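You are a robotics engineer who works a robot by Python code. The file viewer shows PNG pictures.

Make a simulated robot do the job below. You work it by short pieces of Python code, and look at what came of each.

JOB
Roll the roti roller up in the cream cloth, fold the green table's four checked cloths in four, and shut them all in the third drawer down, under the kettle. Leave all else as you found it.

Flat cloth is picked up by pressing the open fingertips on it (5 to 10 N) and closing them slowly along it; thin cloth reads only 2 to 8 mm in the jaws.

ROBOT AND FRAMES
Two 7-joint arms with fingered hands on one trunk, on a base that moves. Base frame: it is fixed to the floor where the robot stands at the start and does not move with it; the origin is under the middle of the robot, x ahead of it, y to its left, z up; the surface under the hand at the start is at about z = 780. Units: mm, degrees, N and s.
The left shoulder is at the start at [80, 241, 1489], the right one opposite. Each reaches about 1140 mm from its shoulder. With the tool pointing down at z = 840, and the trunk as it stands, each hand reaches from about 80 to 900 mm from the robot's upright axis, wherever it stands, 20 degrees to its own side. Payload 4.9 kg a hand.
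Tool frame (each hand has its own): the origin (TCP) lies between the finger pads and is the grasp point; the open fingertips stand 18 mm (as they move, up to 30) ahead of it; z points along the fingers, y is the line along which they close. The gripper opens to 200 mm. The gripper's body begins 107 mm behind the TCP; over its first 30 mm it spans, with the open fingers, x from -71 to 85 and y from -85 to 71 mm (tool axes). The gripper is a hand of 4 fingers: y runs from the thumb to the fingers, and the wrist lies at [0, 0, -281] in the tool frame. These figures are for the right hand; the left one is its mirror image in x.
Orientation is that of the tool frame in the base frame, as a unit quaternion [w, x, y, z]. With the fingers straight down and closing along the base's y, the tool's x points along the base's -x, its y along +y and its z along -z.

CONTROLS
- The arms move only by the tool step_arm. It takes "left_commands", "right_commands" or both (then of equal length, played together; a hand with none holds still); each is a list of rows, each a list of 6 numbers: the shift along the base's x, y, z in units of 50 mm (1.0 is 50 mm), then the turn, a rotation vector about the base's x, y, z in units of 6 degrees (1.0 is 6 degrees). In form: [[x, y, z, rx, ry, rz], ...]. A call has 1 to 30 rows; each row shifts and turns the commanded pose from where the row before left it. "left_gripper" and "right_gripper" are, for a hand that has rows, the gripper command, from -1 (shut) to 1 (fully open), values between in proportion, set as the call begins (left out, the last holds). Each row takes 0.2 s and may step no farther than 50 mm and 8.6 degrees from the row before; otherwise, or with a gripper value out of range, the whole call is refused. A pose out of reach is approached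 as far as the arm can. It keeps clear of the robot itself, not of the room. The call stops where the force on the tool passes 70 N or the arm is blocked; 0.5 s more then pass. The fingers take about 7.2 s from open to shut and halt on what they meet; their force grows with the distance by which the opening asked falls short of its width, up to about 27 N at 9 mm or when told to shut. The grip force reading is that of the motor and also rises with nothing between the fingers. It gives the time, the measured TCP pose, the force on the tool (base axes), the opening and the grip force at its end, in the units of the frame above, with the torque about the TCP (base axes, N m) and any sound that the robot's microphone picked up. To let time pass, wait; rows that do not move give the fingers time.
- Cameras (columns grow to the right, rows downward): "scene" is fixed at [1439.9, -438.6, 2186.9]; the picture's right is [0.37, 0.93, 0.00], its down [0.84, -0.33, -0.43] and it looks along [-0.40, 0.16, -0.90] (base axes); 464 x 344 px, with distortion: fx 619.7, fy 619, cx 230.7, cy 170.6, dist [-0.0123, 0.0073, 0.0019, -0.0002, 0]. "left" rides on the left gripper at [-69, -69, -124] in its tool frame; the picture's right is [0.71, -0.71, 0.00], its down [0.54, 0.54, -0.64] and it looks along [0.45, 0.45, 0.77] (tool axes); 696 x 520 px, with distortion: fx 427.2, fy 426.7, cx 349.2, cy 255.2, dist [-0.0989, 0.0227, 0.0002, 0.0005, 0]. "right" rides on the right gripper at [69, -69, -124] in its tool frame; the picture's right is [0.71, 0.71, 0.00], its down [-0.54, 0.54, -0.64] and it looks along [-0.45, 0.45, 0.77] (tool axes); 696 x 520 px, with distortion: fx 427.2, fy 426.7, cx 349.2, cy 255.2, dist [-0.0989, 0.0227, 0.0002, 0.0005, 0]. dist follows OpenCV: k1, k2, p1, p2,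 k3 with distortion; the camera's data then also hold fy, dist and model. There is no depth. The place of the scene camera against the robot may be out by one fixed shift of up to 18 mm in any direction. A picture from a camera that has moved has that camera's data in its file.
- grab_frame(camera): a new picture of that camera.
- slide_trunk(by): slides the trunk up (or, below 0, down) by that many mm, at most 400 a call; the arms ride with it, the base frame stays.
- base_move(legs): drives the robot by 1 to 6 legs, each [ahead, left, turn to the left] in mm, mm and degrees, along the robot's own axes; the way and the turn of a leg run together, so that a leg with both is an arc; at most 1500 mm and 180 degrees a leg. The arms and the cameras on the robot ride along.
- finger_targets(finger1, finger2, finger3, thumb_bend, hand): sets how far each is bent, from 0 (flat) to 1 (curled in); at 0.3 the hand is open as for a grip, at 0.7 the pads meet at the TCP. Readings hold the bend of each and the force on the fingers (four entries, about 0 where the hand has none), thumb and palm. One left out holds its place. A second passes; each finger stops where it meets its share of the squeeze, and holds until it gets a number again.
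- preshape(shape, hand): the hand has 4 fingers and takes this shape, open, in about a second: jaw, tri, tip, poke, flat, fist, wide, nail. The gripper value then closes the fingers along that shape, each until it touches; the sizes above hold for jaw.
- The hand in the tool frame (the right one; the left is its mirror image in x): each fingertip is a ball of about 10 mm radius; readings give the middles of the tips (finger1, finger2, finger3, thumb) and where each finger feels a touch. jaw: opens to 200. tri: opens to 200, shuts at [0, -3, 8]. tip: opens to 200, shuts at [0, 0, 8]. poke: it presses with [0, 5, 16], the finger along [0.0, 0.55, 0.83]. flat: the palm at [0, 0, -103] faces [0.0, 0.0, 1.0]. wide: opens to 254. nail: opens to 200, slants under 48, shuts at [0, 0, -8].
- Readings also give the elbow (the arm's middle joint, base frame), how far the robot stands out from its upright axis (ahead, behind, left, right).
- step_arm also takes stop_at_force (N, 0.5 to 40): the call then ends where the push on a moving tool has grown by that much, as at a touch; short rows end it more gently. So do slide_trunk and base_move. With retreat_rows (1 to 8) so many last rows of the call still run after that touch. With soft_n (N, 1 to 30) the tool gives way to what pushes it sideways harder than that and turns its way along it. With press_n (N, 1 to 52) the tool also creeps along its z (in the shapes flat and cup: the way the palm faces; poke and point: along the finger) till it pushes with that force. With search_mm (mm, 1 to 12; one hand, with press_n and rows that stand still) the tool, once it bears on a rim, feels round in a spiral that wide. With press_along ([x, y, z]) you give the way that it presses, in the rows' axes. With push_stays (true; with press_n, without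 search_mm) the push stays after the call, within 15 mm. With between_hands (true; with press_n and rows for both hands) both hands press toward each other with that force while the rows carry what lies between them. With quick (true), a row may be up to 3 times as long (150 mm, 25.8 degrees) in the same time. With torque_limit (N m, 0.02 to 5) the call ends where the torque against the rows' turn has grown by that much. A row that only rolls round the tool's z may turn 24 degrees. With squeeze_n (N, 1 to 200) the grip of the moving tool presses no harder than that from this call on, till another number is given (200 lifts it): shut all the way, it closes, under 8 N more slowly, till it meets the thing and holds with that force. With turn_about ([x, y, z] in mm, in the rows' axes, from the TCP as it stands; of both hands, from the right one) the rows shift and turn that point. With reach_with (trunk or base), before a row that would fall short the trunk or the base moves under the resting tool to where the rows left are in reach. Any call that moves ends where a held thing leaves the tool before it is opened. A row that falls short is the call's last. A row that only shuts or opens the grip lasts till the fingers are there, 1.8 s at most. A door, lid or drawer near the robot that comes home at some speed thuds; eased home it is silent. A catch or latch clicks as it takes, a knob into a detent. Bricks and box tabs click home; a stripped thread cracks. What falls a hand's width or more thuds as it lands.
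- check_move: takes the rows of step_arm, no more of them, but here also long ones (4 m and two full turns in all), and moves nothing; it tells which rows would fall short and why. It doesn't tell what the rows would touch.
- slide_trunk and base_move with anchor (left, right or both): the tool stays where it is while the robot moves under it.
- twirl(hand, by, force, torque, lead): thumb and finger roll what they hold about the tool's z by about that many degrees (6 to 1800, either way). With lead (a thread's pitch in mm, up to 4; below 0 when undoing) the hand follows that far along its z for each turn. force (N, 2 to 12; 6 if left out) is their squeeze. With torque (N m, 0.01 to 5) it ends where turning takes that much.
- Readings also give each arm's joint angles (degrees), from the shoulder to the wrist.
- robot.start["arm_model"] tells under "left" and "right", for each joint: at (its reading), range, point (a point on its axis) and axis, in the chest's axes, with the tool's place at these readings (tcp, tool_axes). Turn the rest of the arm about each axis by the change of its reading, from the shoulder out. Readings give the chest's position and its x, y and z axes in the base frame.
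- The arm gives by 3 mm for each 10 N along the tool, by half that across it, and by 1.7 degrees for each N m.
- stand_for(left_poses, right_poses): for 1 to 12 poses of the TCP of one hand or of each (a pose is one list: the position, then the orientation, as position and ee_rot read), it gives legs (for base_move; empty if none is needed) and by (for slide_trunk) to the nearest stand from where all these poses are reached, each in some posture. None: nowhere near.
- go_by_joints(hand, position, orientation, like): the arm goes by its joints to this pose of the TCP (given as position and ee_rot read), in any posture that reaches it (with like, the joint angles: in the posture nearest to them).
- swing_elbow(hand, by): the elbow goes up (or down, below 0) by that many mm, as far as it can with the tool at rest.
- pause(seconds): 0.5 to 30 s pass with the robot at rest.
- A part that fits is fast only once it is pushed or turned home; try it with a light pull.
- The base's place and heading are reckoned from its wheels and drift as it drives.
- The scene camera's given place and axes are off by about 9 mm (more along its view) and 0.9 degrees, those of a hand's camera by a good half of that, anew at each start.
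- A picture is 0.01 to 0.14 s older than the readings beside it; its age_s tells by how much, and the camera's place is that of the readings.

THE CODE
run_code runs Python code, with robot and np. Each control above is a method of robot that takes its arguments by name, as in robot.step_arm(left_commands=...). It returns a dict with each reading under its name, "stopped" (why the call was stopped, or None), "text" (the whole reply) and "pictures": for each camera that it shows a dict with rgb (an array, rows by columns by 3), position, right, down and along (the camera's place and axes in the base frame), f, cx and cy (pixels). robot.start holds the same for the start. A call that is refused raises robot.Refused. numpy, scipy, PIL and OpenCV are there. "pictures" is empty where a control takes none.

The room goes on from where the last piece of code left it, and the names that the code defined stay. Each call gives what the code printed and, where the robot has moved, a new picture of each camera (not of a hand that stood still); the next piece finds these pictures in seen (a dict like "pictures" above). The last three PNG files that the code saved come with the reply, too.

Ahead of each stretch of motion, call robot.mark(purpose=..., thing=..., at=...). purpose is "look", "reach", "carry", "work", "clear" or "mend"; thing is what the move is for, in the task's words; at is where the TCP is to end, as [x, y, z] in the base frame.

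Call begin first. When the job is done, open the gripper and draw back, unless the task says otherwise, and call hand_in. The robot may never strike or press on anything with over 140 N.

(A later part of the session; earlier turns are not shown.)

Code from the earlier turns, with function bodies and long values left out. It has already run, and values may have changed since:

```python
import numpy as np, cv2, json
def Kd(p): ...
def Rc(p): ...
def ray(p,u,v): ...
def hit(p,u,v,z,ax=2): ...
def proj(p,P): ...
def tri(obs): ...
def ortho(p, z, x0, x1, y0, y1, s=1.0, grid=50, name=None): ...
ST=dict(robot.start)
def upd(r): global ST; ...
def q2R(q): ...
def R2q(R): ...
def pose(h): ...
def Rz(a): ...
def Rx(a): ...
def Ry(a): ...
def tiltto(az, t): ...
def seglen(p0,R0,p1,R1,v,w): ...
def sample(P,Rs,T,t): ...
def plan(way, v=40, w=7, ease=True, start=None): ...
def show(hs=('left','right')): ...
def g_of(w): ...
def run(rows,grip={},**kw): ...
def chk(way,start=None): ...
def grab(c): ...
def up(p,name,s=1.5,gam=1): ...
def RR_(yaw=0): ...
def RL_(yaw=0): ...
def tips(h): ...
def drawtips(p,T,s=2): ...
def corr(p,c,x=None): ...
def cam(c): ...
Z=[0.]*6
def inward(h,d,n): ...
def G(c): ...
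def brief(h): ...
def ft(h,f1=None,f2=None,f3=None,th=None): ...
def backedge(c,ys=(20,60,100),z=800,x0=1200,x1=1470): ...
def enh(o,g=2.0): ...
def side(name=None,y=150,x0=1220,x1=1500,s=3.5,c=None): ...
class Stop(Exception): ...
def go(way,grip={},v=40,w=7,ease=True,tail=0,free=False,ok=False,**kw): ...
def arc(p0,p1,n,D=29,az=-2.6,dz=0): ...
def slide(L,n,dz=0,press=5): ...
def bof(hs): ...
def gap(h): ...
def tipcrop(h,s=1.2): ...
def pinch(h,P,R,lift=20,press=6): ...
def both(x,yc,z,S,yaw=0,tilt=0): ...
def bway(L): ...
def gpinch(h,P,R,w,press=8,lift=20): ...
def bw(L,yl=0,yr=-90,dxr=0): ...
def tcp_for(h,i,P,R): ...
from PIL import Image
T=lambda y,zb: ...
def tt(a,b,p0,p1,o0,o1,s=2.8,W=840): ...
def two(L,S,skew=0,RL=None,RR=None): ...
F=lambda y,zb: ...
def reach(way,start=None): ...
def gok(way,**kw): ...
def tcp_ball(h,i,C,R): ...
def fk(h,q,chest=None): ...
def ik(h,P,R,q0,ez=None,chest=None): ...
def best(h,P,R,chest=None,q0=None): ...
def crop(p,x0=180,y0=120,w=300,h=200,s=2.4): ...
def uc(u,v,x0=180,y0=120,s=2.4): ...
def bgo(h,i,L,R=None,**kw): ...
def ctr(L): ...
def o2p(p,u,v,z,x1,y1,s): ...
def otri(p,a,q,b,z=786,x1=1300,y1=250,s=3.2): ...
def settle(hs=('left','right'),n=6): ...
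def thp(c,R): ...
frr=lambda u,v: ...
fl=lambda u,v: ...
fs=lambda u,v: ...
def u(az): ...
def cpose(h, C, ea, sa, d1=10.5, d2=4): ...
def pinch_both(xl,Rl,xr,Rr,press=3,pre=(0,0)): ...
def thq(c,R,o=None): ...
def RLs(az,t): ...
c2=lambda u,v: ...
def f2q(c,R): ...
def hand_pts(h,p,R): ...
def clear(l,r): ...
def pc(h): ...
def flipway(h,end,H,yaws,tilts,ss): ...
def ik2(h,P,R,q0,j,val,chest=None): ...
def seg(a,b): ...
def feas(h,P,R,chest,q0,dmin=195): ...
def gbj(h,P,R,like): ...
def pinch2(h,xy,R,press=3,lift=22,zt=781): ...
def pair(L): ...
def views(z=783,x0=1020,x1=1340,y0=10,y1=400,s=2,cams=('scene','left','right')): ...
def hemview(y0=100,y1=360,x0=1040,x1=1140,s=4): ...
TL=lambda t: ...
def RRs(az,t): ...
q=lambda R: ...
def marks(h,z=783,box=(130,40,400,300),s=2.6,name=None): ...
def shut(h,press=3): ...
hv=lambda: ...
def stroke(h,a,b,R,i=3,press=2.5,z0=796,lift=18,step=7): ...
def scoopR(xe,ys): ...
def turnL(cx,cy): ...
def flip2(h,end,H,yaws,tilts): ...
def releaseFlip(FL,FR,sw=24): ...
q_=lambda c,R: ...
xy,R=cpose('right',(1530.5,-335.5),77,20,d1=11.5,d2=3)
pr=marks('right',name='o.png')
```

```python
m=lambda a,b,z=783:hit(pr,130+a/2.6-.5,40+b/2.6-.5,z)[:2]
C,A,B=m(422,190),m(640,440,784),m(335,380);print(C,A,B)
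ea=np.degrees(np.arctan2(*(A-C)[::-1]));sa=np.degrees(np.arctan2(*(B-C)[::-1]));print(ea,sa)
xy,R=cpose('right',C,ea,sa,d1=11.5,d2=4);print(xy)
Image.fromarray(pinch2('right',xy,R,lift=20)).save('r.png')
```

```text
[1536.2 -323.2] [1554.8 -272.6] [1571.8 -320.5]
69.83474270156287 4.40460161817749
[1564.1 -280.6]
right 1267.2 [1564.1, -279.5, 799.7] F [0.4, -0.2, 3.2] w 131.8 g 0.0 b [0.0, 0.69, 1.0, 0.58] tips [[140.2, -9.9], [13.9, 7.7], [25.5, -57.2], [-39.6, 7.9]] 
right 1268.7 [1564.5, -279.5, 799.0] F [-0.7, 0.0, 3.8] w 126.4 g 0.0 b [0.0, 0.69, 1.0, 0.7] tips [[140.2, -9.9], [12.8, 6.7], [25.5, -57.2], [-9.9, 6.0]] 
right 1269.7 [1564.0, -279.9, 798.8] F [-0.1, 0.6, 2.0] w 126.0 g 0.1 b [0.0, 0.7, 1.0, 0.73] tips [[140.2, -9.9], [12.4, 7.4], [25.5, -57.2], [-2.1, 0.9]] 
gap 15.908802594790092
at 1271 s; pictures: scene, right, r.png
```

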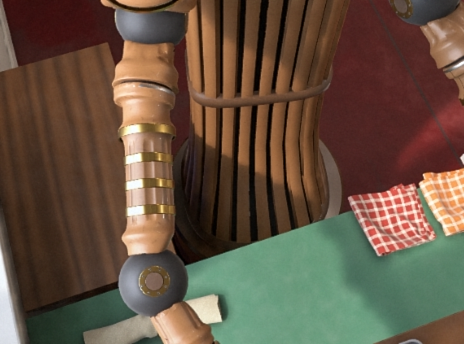

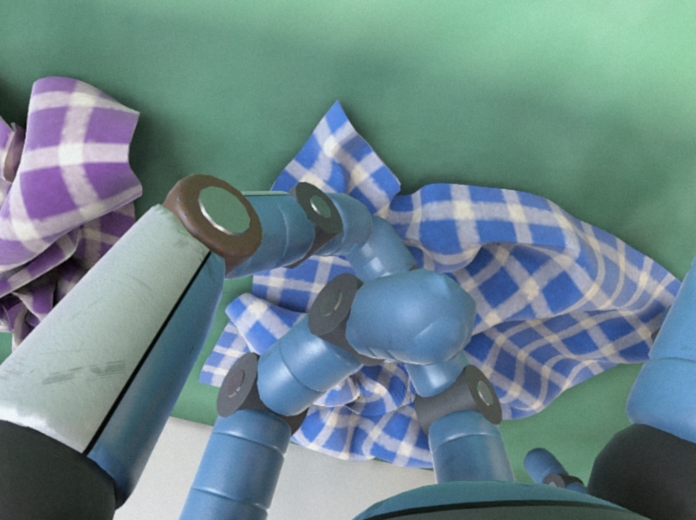

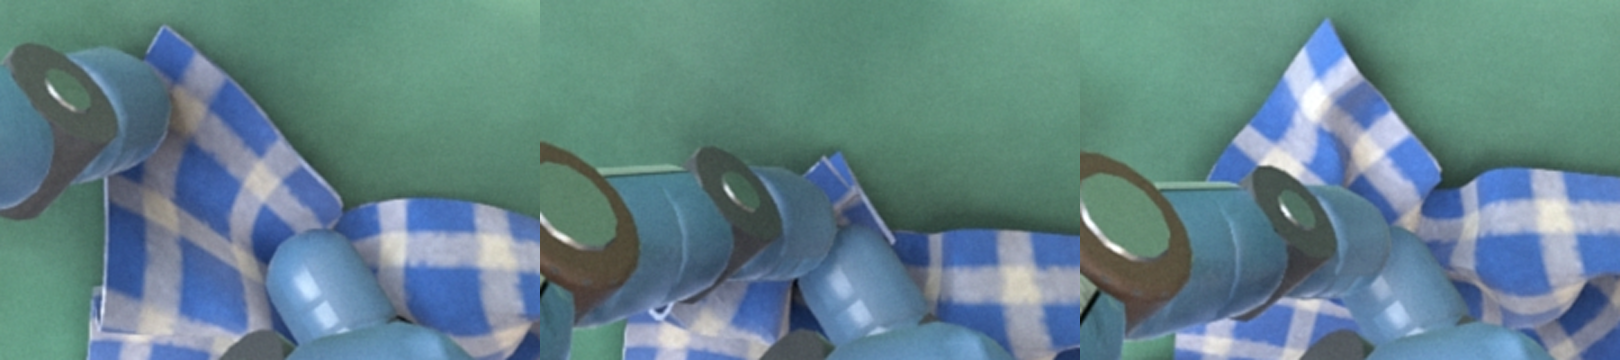

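```python
robot.mark(purpose='mend',thing='blue checked cloth',at=[1560,-280,801])
ft('right',None,.68,None,.585)
pr=marks('right');pl=G('left')
Image.fromarray(ortho(pr,783,1490,1650,-370,-190,5,10)).save('o.png')
Image.fromarray(crop(pl,0,200,330,250,3)).save('l.png')
```

```text
right 1272.3 [1564.0, -280.6, 819.8] F [-0.6, -0.6, -0.3] w 131.0 g 0.1 b [0.0, 0.68, 1.0, 0.59] tips [[140.2, -9.9], [14.7, 8.1], [25.5, -57.2], [-36.7, 6.5]]
at 1272 s; pictures: scene, right, r.png, o.png, l.png
```

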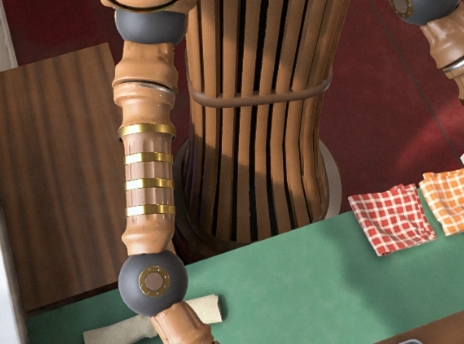

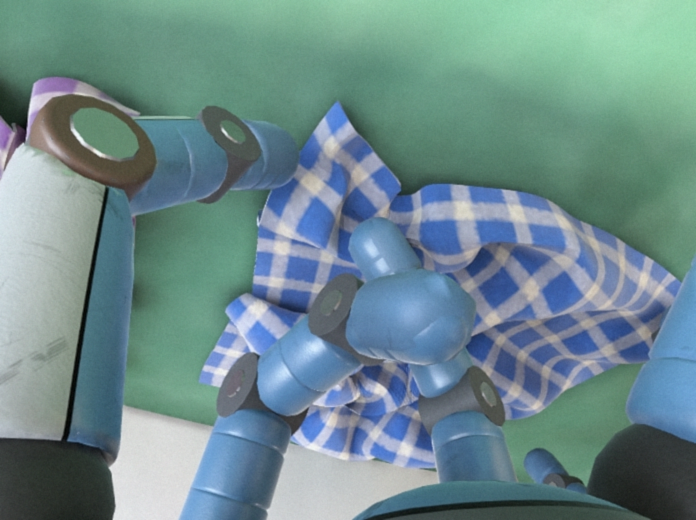

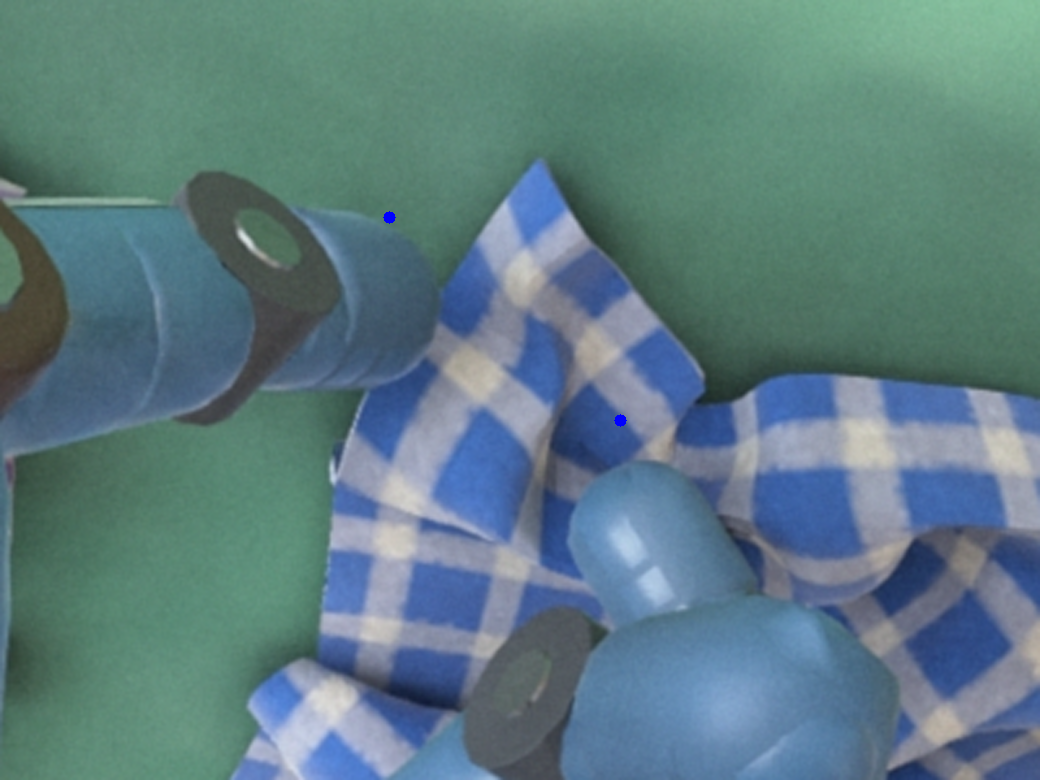

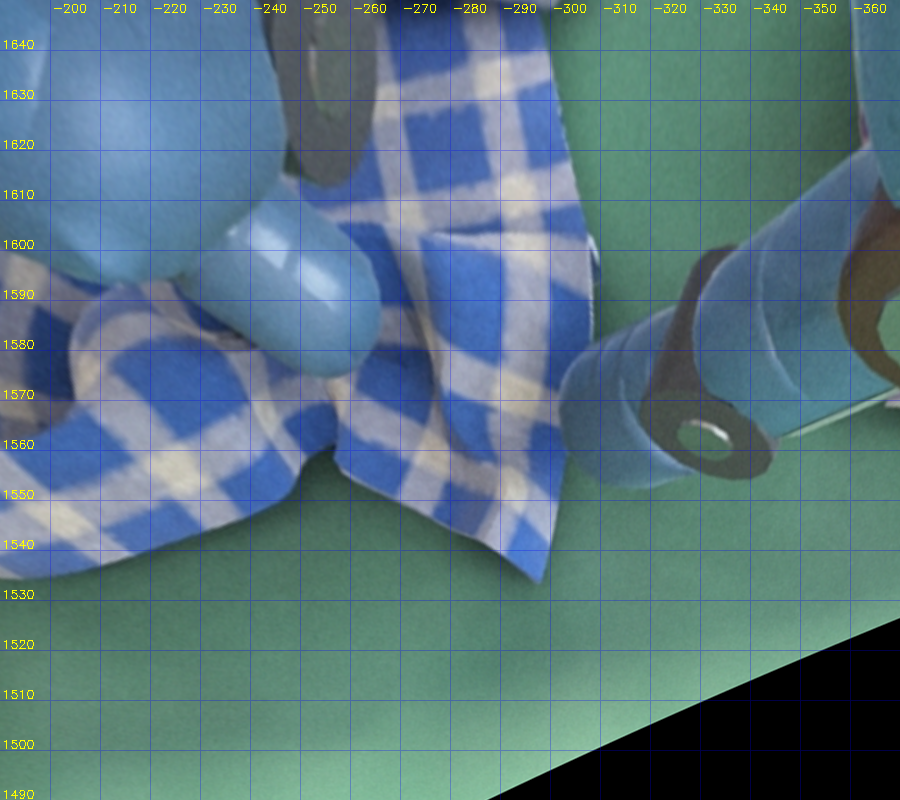

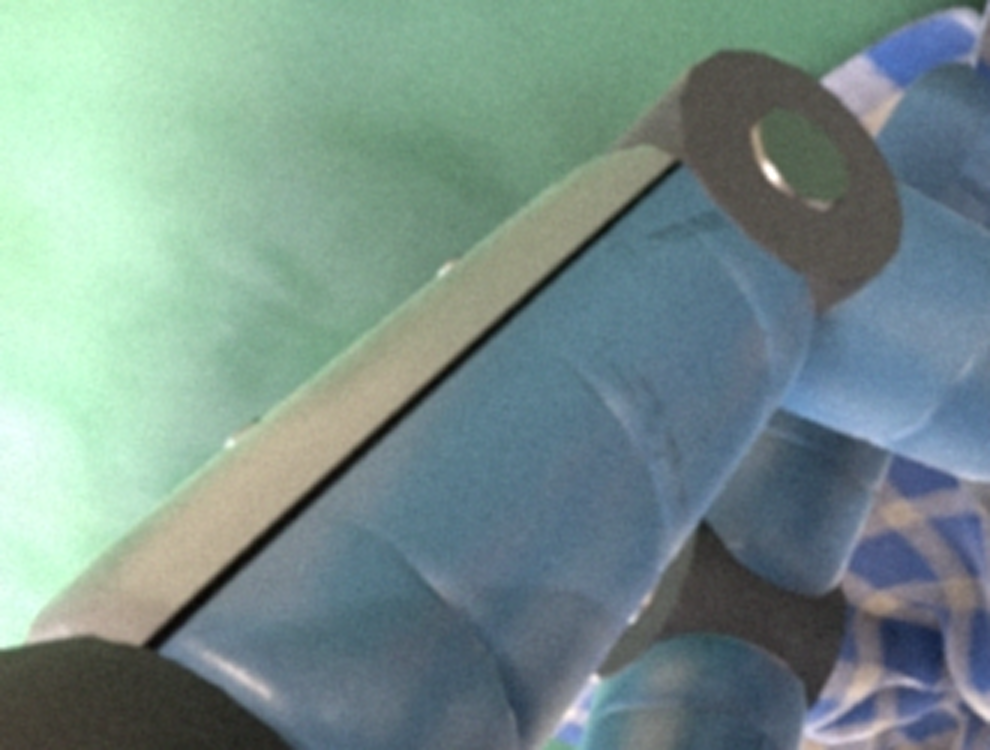

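```python
RS=tiltto(68,20)*RR_(-22)
stroke('right',(1549,-291),(1524,-323),RS,lift=0,z0=795)
pr=G('right');Image.fromarray(ortho(pr,783,1480,1620,-370,-210,5,10)).save('o.png');print(tips('right').round(1),gap('left'))
```

```text
STOP stopped in row 4 (right hand): the held thing left the tool; the commanded pose is now the measured one
F [-0.7, -0.6, 2.7] [-0.7, -0.7, 0.3] [1539.  -302.8  792.1]
[[1421.5 -221.1  822.8]
 [1559.  -256.   810.1]
 [1521.5 -280.   866.5]
 [1539.  -302.8  792.1]] 19.513585011473417
at 1276 s; pictures: scene, right, o.png
```

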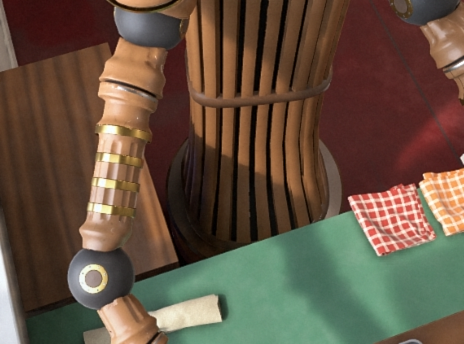

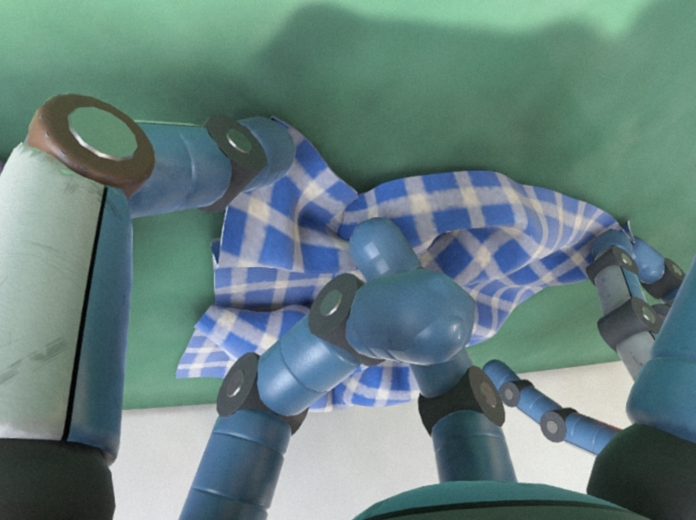

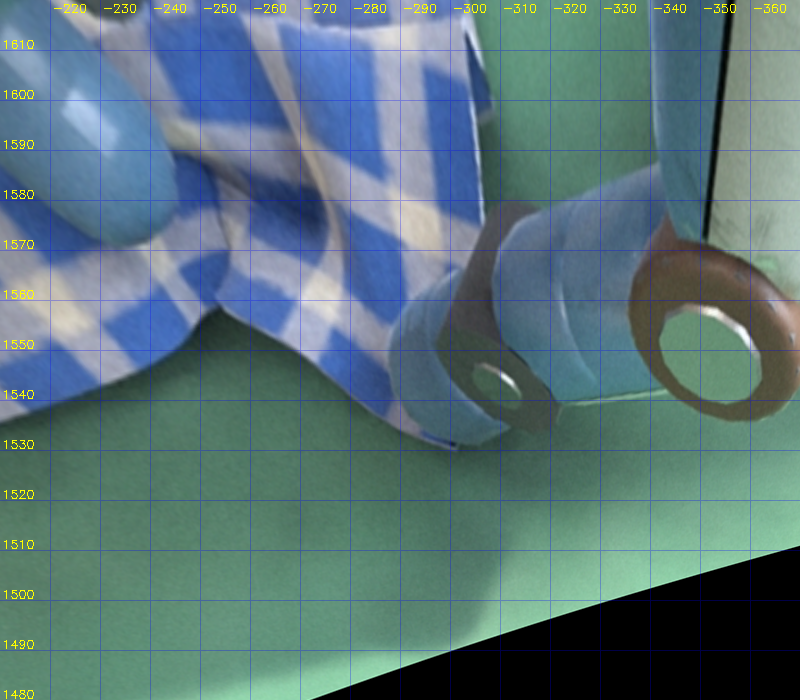

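```python
def stroke2(h,a,b,R,z=790.3,i=3,lift=0,v=8,up=10):
    o=np.array(ST[h+'_fingertips'][i],float);q=lambda c,zz:(np.array([c[0],c[1],zz])-R.apply(o),R)
    t=tips(h)[i];W=[q(t,z+up)] if t[2]<z+up-3 else []
    gok({h:W+[q(a,z+up),q(a,z)]},v=12,w=8);f=ST[h+'_wrist_force']
    gok({h:[q(b,z)]},v=v);print('F',f,ST[h+'_wrist_force'],tips(h)[i].round(1))
    if lift: gok({h:[(pose(h)[0]+[0,0,lift],None)]},v=15)
stroke2('right',(1549,-292),(1522,-323),RS)
pr=G('right');Image.fromarray(ortho(pr,783,1480,1620,-370,-210,5,10)).save('o.png');print(tips('right').round(1),gap('left'))
```

```text
F [-0.3, -1.6, 3.6] [0.4, 0.0, 0.3] [1524.1 -320.7  792.5]
[[1404.2 -241.9  821.3]
 [1541.9 -276.5  808.9]
 [1504.3 -300.8  865. ]
 [1524.1 -320.7  792.5]] 19.513585011473417
at 1280 s; pictures: scene, right, o.png
```

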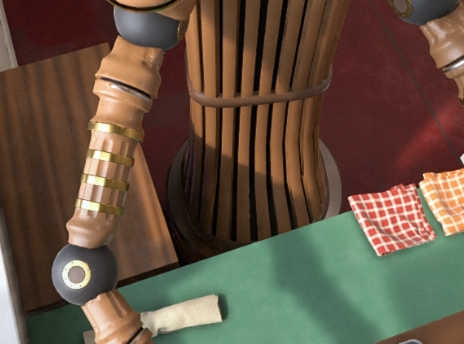

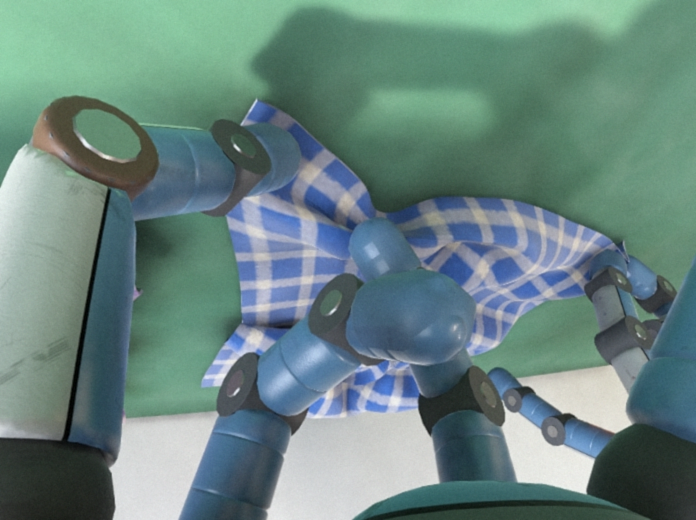

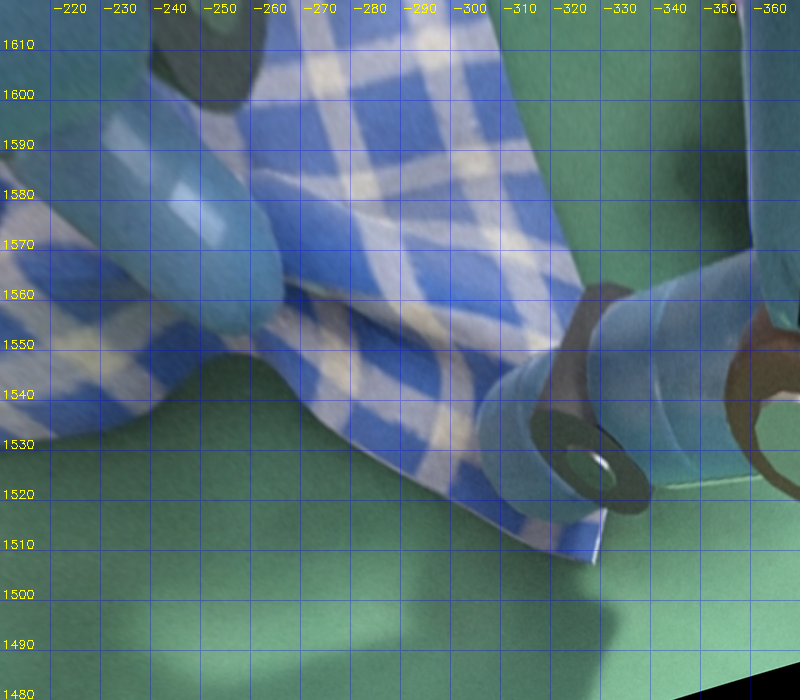

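```python
t=tips('right')[3];o=np.array([0,-39.7,8.2]);R0=RR_(-30)
gok({'right':[(np.array([t[0],t[1],792.])-R0.apply(o),R0)]},v=10,w=6);brief('right');fa=crop(G('right'),200,60,s=1.8)
f0=shut('right')
p=pose('right')[0]
gok({'right':[(p+[0,0,20],None)]},v=10);print(gap('right'));f1=crop(G('right'),200,60,s=1.8)
Image.fromarray(np.hstack([fa,f0,f1])).save('r.png')
```

```text
right 1281.1 [1543.9, -286.2, 800.6] F [-0.5, 0.2, 0.3] w 131.8 g 0.1 b [0.0, 0.69, 1.0, 0.58] tips [[140.2, -9.9], [14.0, 7.2], [25.5, -57.2], [-39.3, 7.7]] 
right 1283.3 [1544.3, -286.9, 800.4] F [0.2, -1.5, 4.5] w 127.4 g 0.2 b [0.0, 0.69, 1.0, 0.71] tips [[140.2, -9.9], [13.8, 8.0], [25.5, -57.2], [-15.9, 8.6]] 
right 1284.2 [1544.2, -285.8, 800.2] F [-0.7, 1.5, 2.6] w 126.0 g 0.0 b [0.0, 0.7, 1.0, 0.74] tips [[140.2, -9.9], [13.2, 5.4], [25.5, -57.2], [-2.6, 3.2]] 
15.967780058605516
at 1286 s; pictures: scene, right, r.png
```

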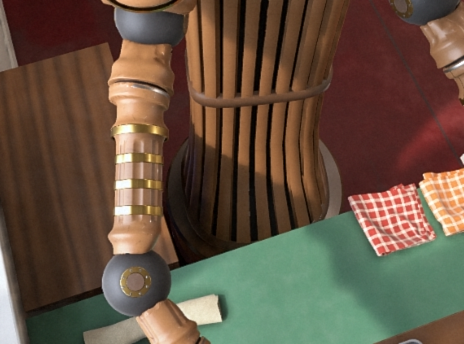

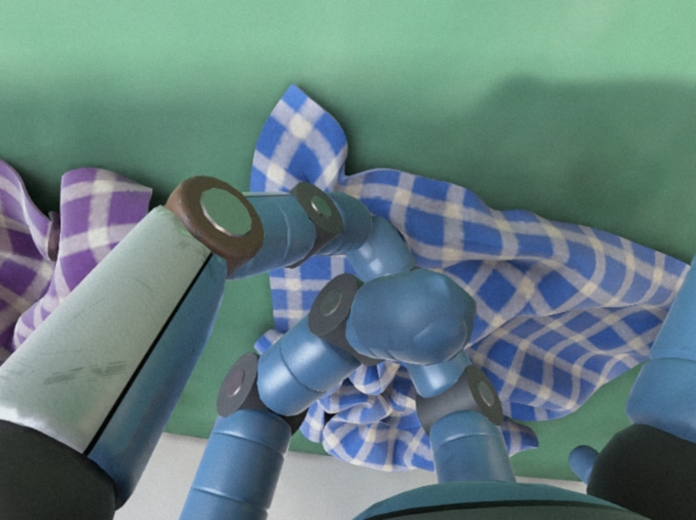

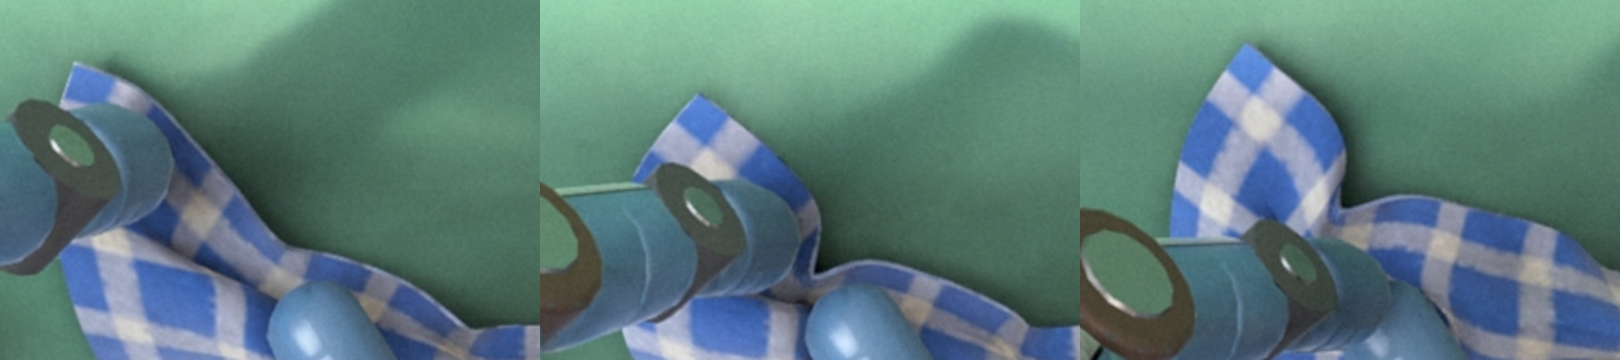

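```python
pA=G('right')
ft('right',None,.68,None,.585)
pr=marks('right');Image.fromarray(ortho(pr,783,1470,1640,-370,-170,4.5,10)).save('o.png')
```

```text
right 1287.4 [1543.8, -285.6, 820.2] F [1.0, -1.1, -0.2] w 131.0 g 0.1 b [0.0, 0.68, 1.0, 0.59] tips [[140.2, -9.9], [15.1, 7.5], [25.5, -57.2], [-35.3, 8.0]]
at 1287 s; pictures: scene, right, r.png, o.png
```

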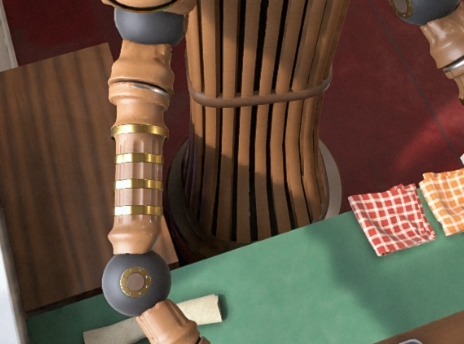

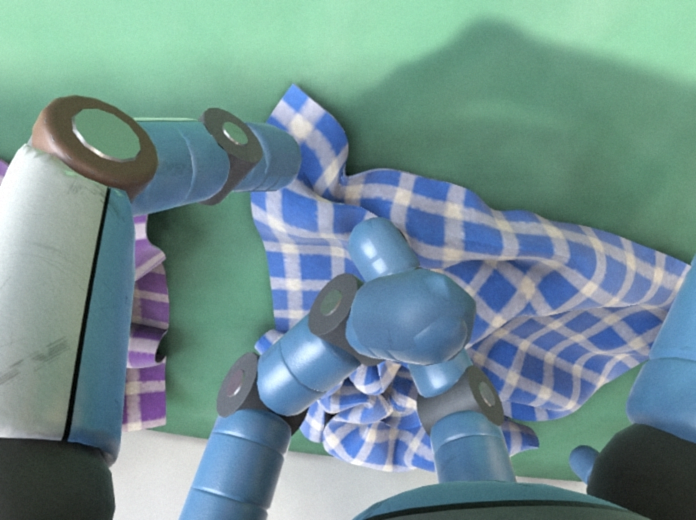

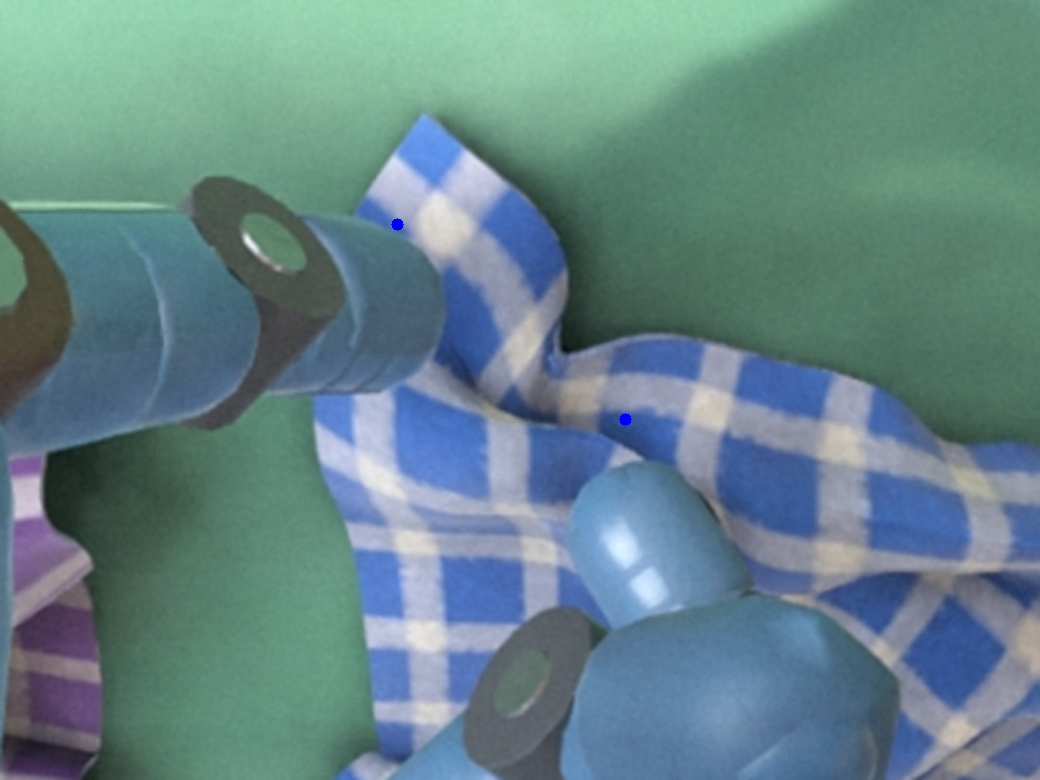

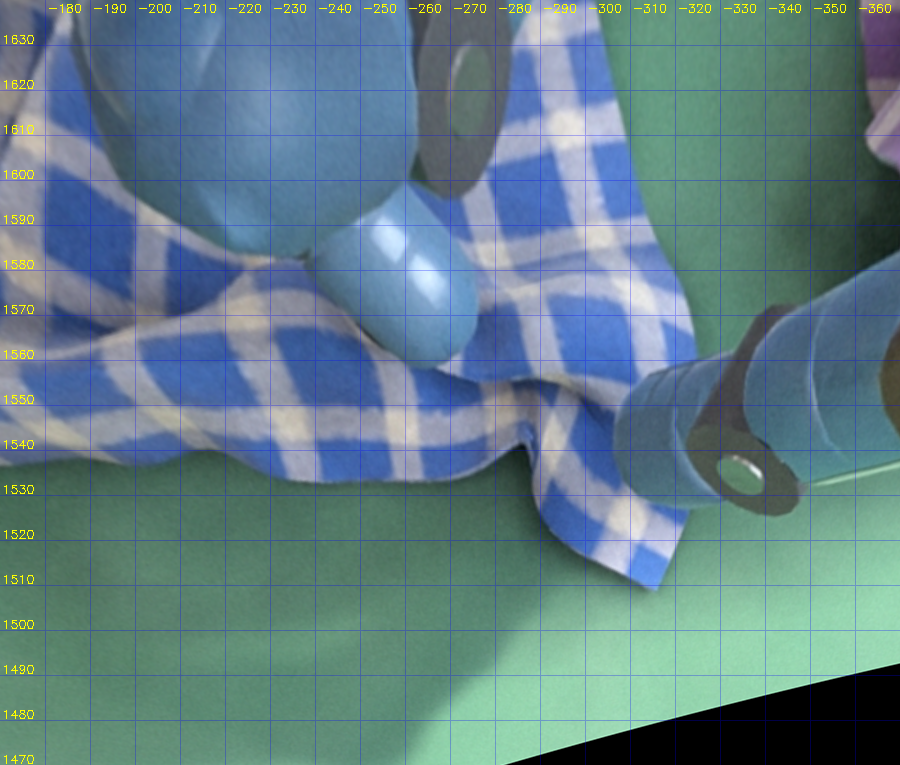

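```python
RS=tiltto(80,18)*RR_(-10);o=np.array([0,-38.5,8.]);q_=lambda c,R:(np.array(c,float)-R.apply(o),R)
gok({'right':[q_((1523,-311,803),RS),q_((1523,-311,790.3),RS)]},v=12,w=8);brief('right')
gok({'right':[q_((1490,-326,790.3),RS),q_((1435,-334,790.3),RS)],'left':[((1520,-68,804),None),((1462,-70,803),None)]},v=12)
print(tips('right').round(1),gap('left'))
pr=G('right');Image.fromarray(ortho(pr,783,1390,1560,-380,-180,4.5,10)).save('o.png')
```

```text
right 1288.9 [1529.0, -278.3, 811.6] F [-1.2, -0.9, 1.9] w 131.8 g 0.0 b [0.0, 0.68, 1.0, 0.58] tips [[140.2, -9.9], [15.1, 7.5], [25.5, -57.2], [-38.9, 8.0]] 
[[1303.5 -278.6  819.1]
 [1444.9 -283.7  807.2]
 [1413.8 -314.   863.7]
 [1436.6 -332.1  791.4]] 19.513585011473417
at 1292 s; pictures: scene, right, left, o.png
```

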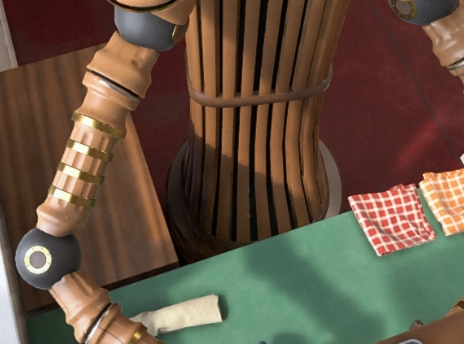

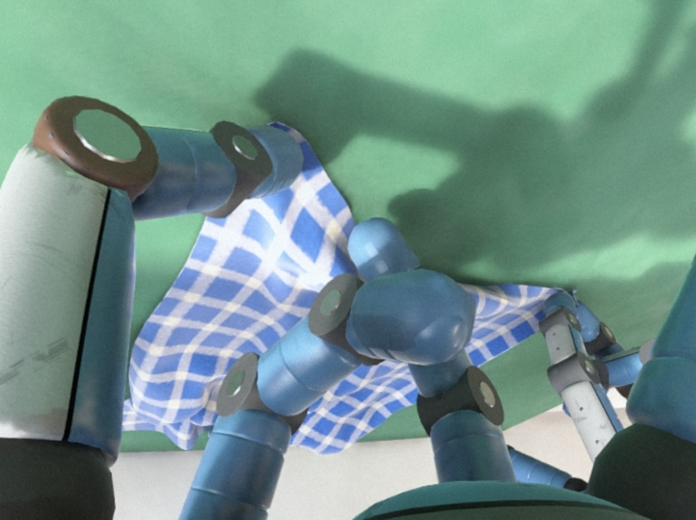

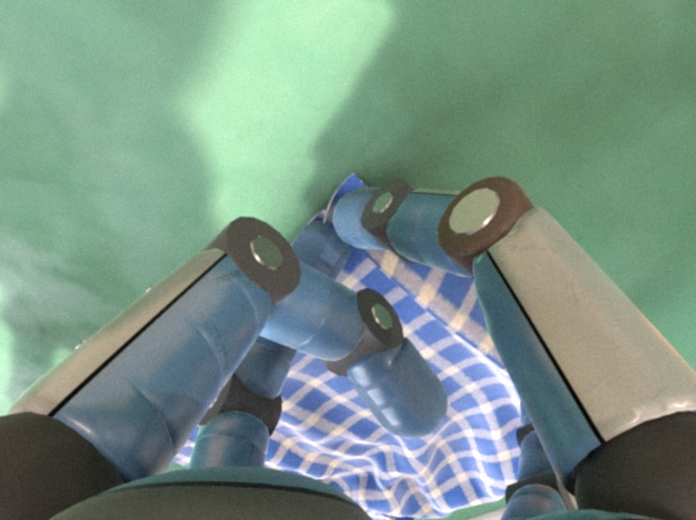

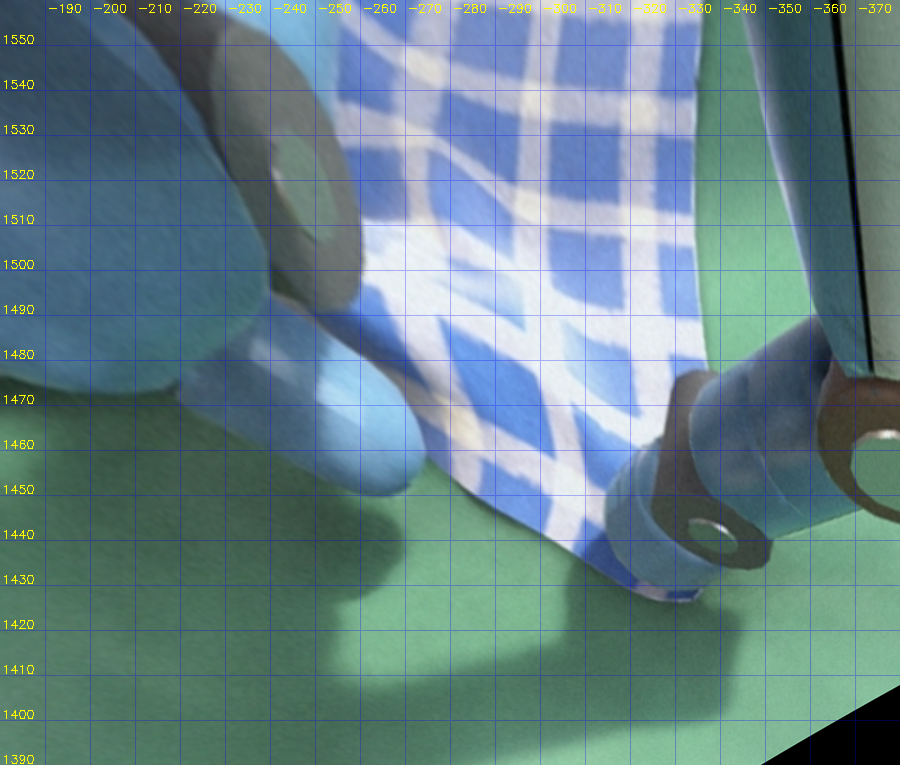

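```python
xy,R=cpose('right',(1426,-336),58,0,d1=12,d2=4);print(xy)
gok({'right':[(pose('right')[0]+[0,0,9],None),((*xy,818),R)]},v=14,w=8)
pr=marks('right');Image.fromarray(ortho(pr,783,1400,1540,-370,-210,5,10)).save('o.png')
```

```text
[1463.8 -298.1]
at 1293 s; pictures: scene, right, r.png, o.png
```

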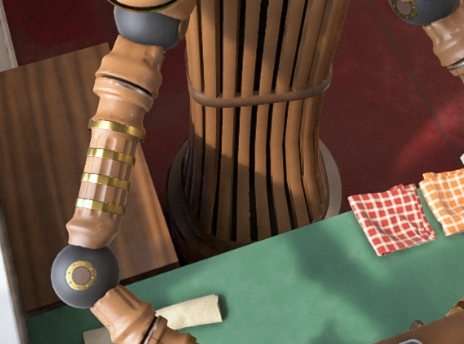

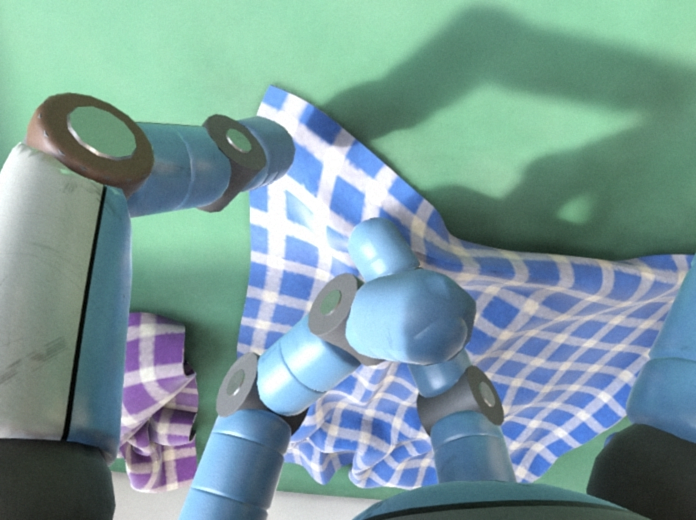

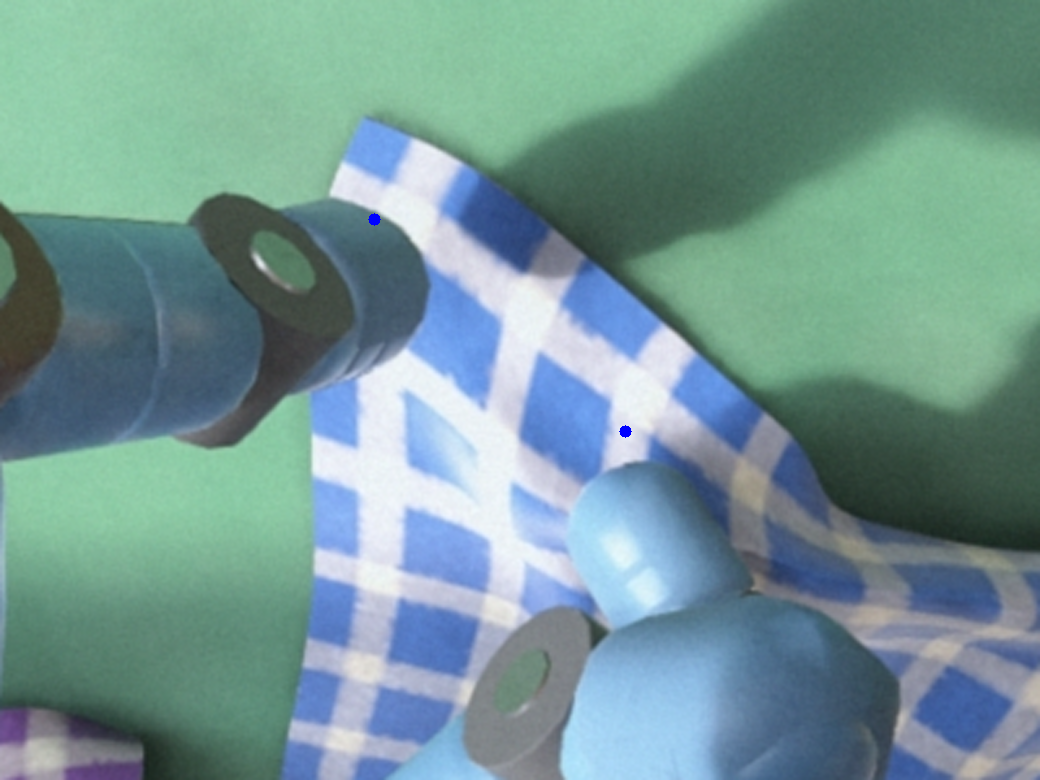

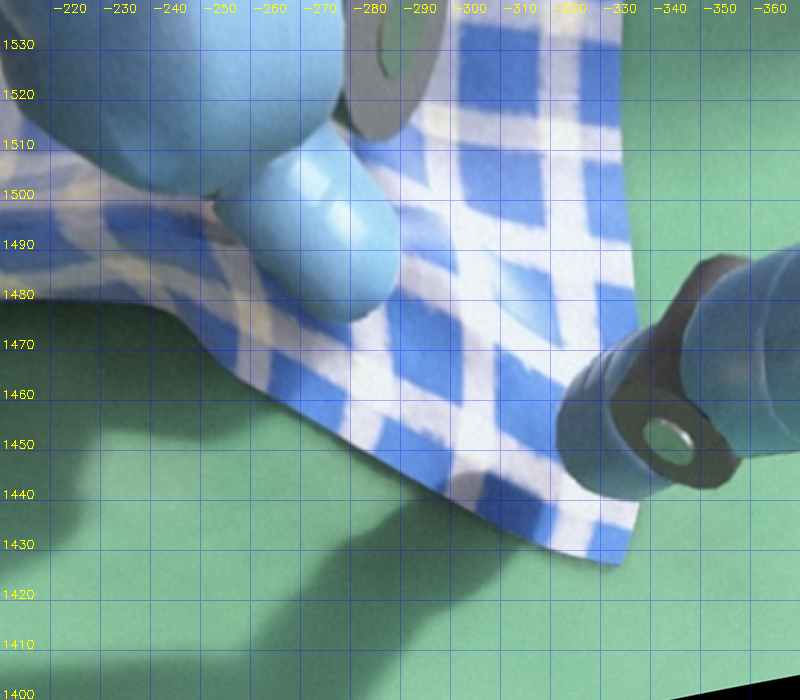

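```python
xy,R=cpose('right',(1425,-334.5),62,0,d1=13,d2=3);print(xy)
Image.fromarray(pinch2('right',xy,R,lift=20)).save('r.png')
```

```text
[1460.1 -296.2]
right 1294.7 [1460.4, -296.3, 800.2] F [-0.4, -0.6, 2.2] w 131.8 g 0.0 b [0.0, 0.68, 1.0, 0.58] tips [[140.2, -9.9], [15.1, 7.5], [25.5, -57.2], [-38.8, 8.1]] 
right 1296.0 [1460.4, -296.3, 800.2] F [-0.7, -1.1, 1.7] w 127.4 g 0.1 b [0.0, 0.68, 1.0, 0.71] tips [[140.2, -9.9], [14.2, 8.3], [25.5, -57.2], [-15.6, 8.5]] 
right 1297.2 [1460.3, -296.3, 799.7] F [0.2, 0.3, -0.2] w 126.0 g 0.1 b [0.0, 0.71, 1.0, 0.72] tips [[140.2, -9.9], [10.1, 5.8], [25.5, -57.2], [-4.3, 3.6]] 
gap 14.56845908117945
at 1299 s; pictures: scene, right, r.png
```

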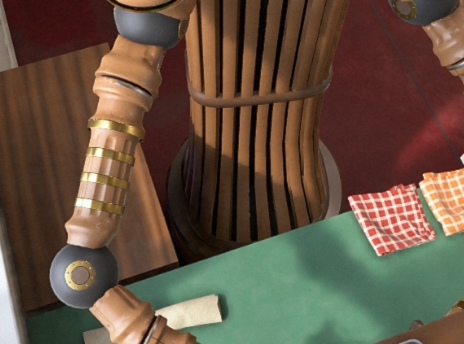

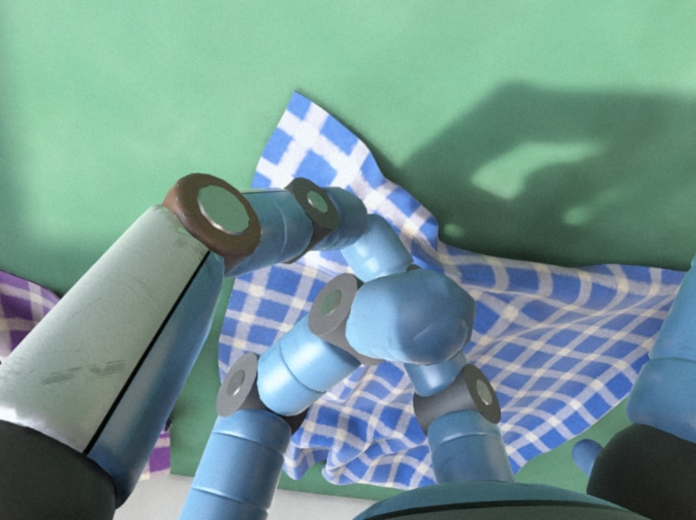

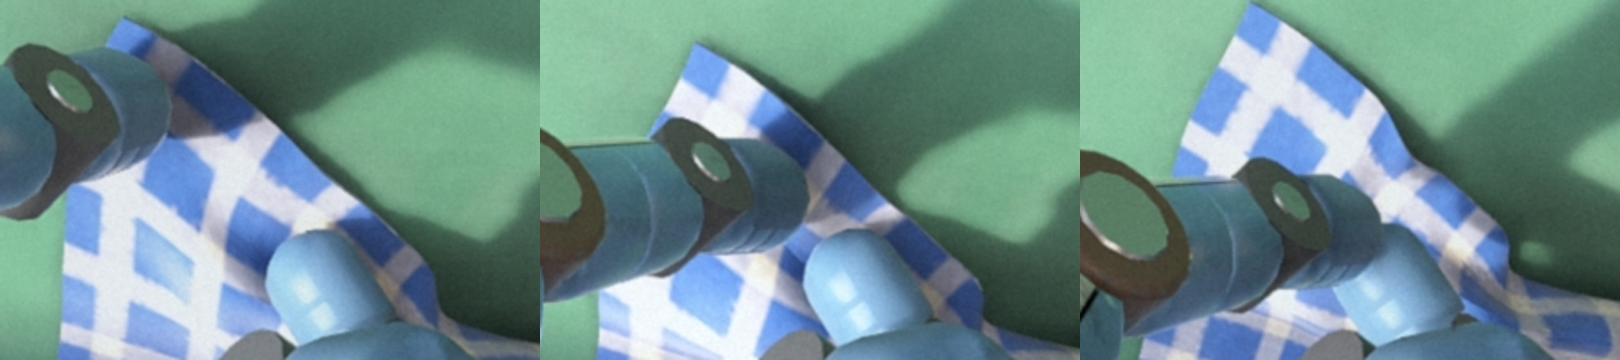

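```python
ft('right',None,.68,None,.585)
pr=G('right');Image.fromarray(ortho(pr,783,1400,1540,-370,-210,5,10)).save('o.png')
print(ST['right_finger forces'],ST['right_touch'])
```

```text
right 1300.1 [1460.1, -296.4, 819.9] F [0.2, -0.2, -0.7] w 131.4 g 0.1 b [0.0, 0.68, 1.0, 0.58] tips [[140.2, -9.9], [15.4, 8.4], [25.5, -57.2], [-37.1, 6.5]] 
[0.0, 0.0, 0.0, 0.0, 0.0, 0.0] [None, None, [-141.9, -0.4, -2.4], None]
at 1300 s; pictures: scene, right, o.png
```

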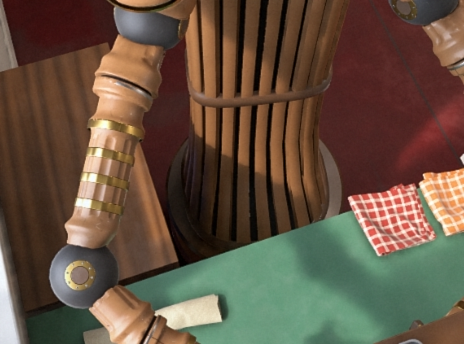

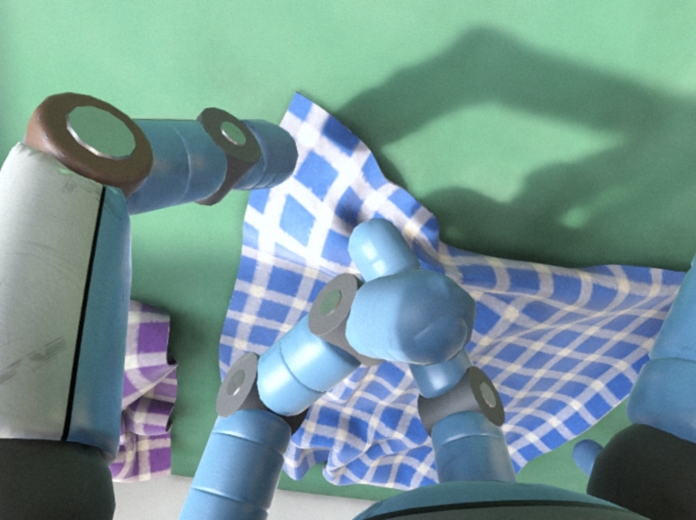

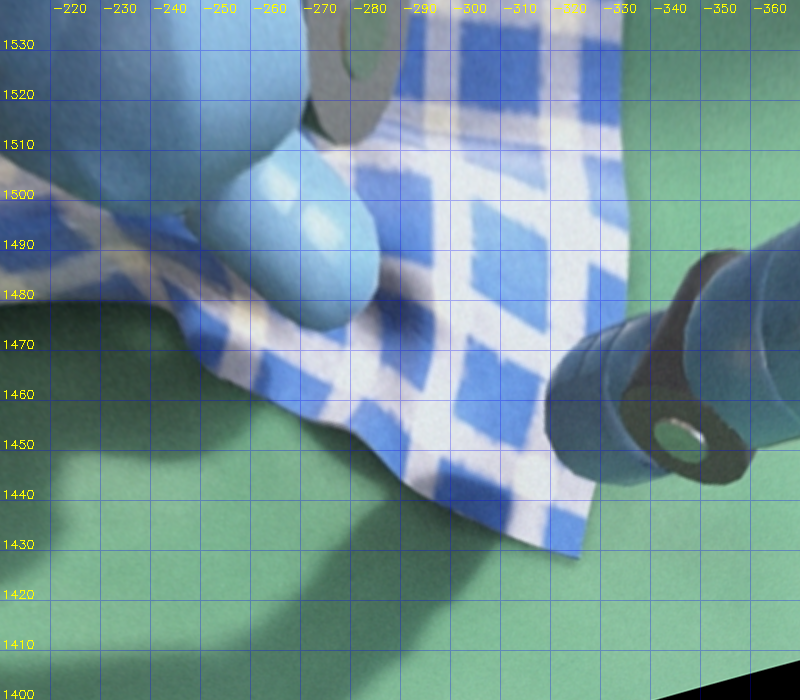

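```python
xy,R0=cpose('right',(1428.5,-326),63,-3,d1=11,d2=9);R=tiltto(63,1.5)*R0;print(xy)
gok({'right':[((*xy,812),R),((*xy,801.5),None)]},v=10,w=8)
run({'right':[Z]*3},press_n=3.5);brief('right');print(ST['right_finger forces'],ST['right_touch']);fa=crop(G('right'),200,60,s=1.8)
ft('right',None,.68,None,.68);print(ST['right_finger forces']);f0=crop(G('right'),200,60,s=1.8)
Image.fromarray(np.hstack([fa,f0])).save('r.png')
```

```text
[1463.2 -282.2]
right 1301.9 [1463.3, -282.2, 800.7] F [0.6, -2.0, 5.3] w 131.8 g 0.1 b [0.0, 0.68, 1.0, 0.58] tips [[140.2, -9.9], [15.4, 8.4], [25.5, -57.2], [-39.1, 7.7]] 
[0.0, 0.0, 0.1, 0.0, 0.0, 0.0] [None, None, [-141.9, -0.4, -2.4], None]
right 1303.2 [1463.2, -283.0, 800.8] F [-0.9, -3.3, 7.0] w 127.4 g 0.0 b [0.0, 0.68, 1.0, 0.69] tips [[140.2, -9.9], [15.4, 8.4], [25.5, -57.2], [-16.4, 8.7]] 
[0.0, 0.1, 0.0, 0.0, 0.0, 0.0]
at 1303 s; pictures: scene, right, r.png
```

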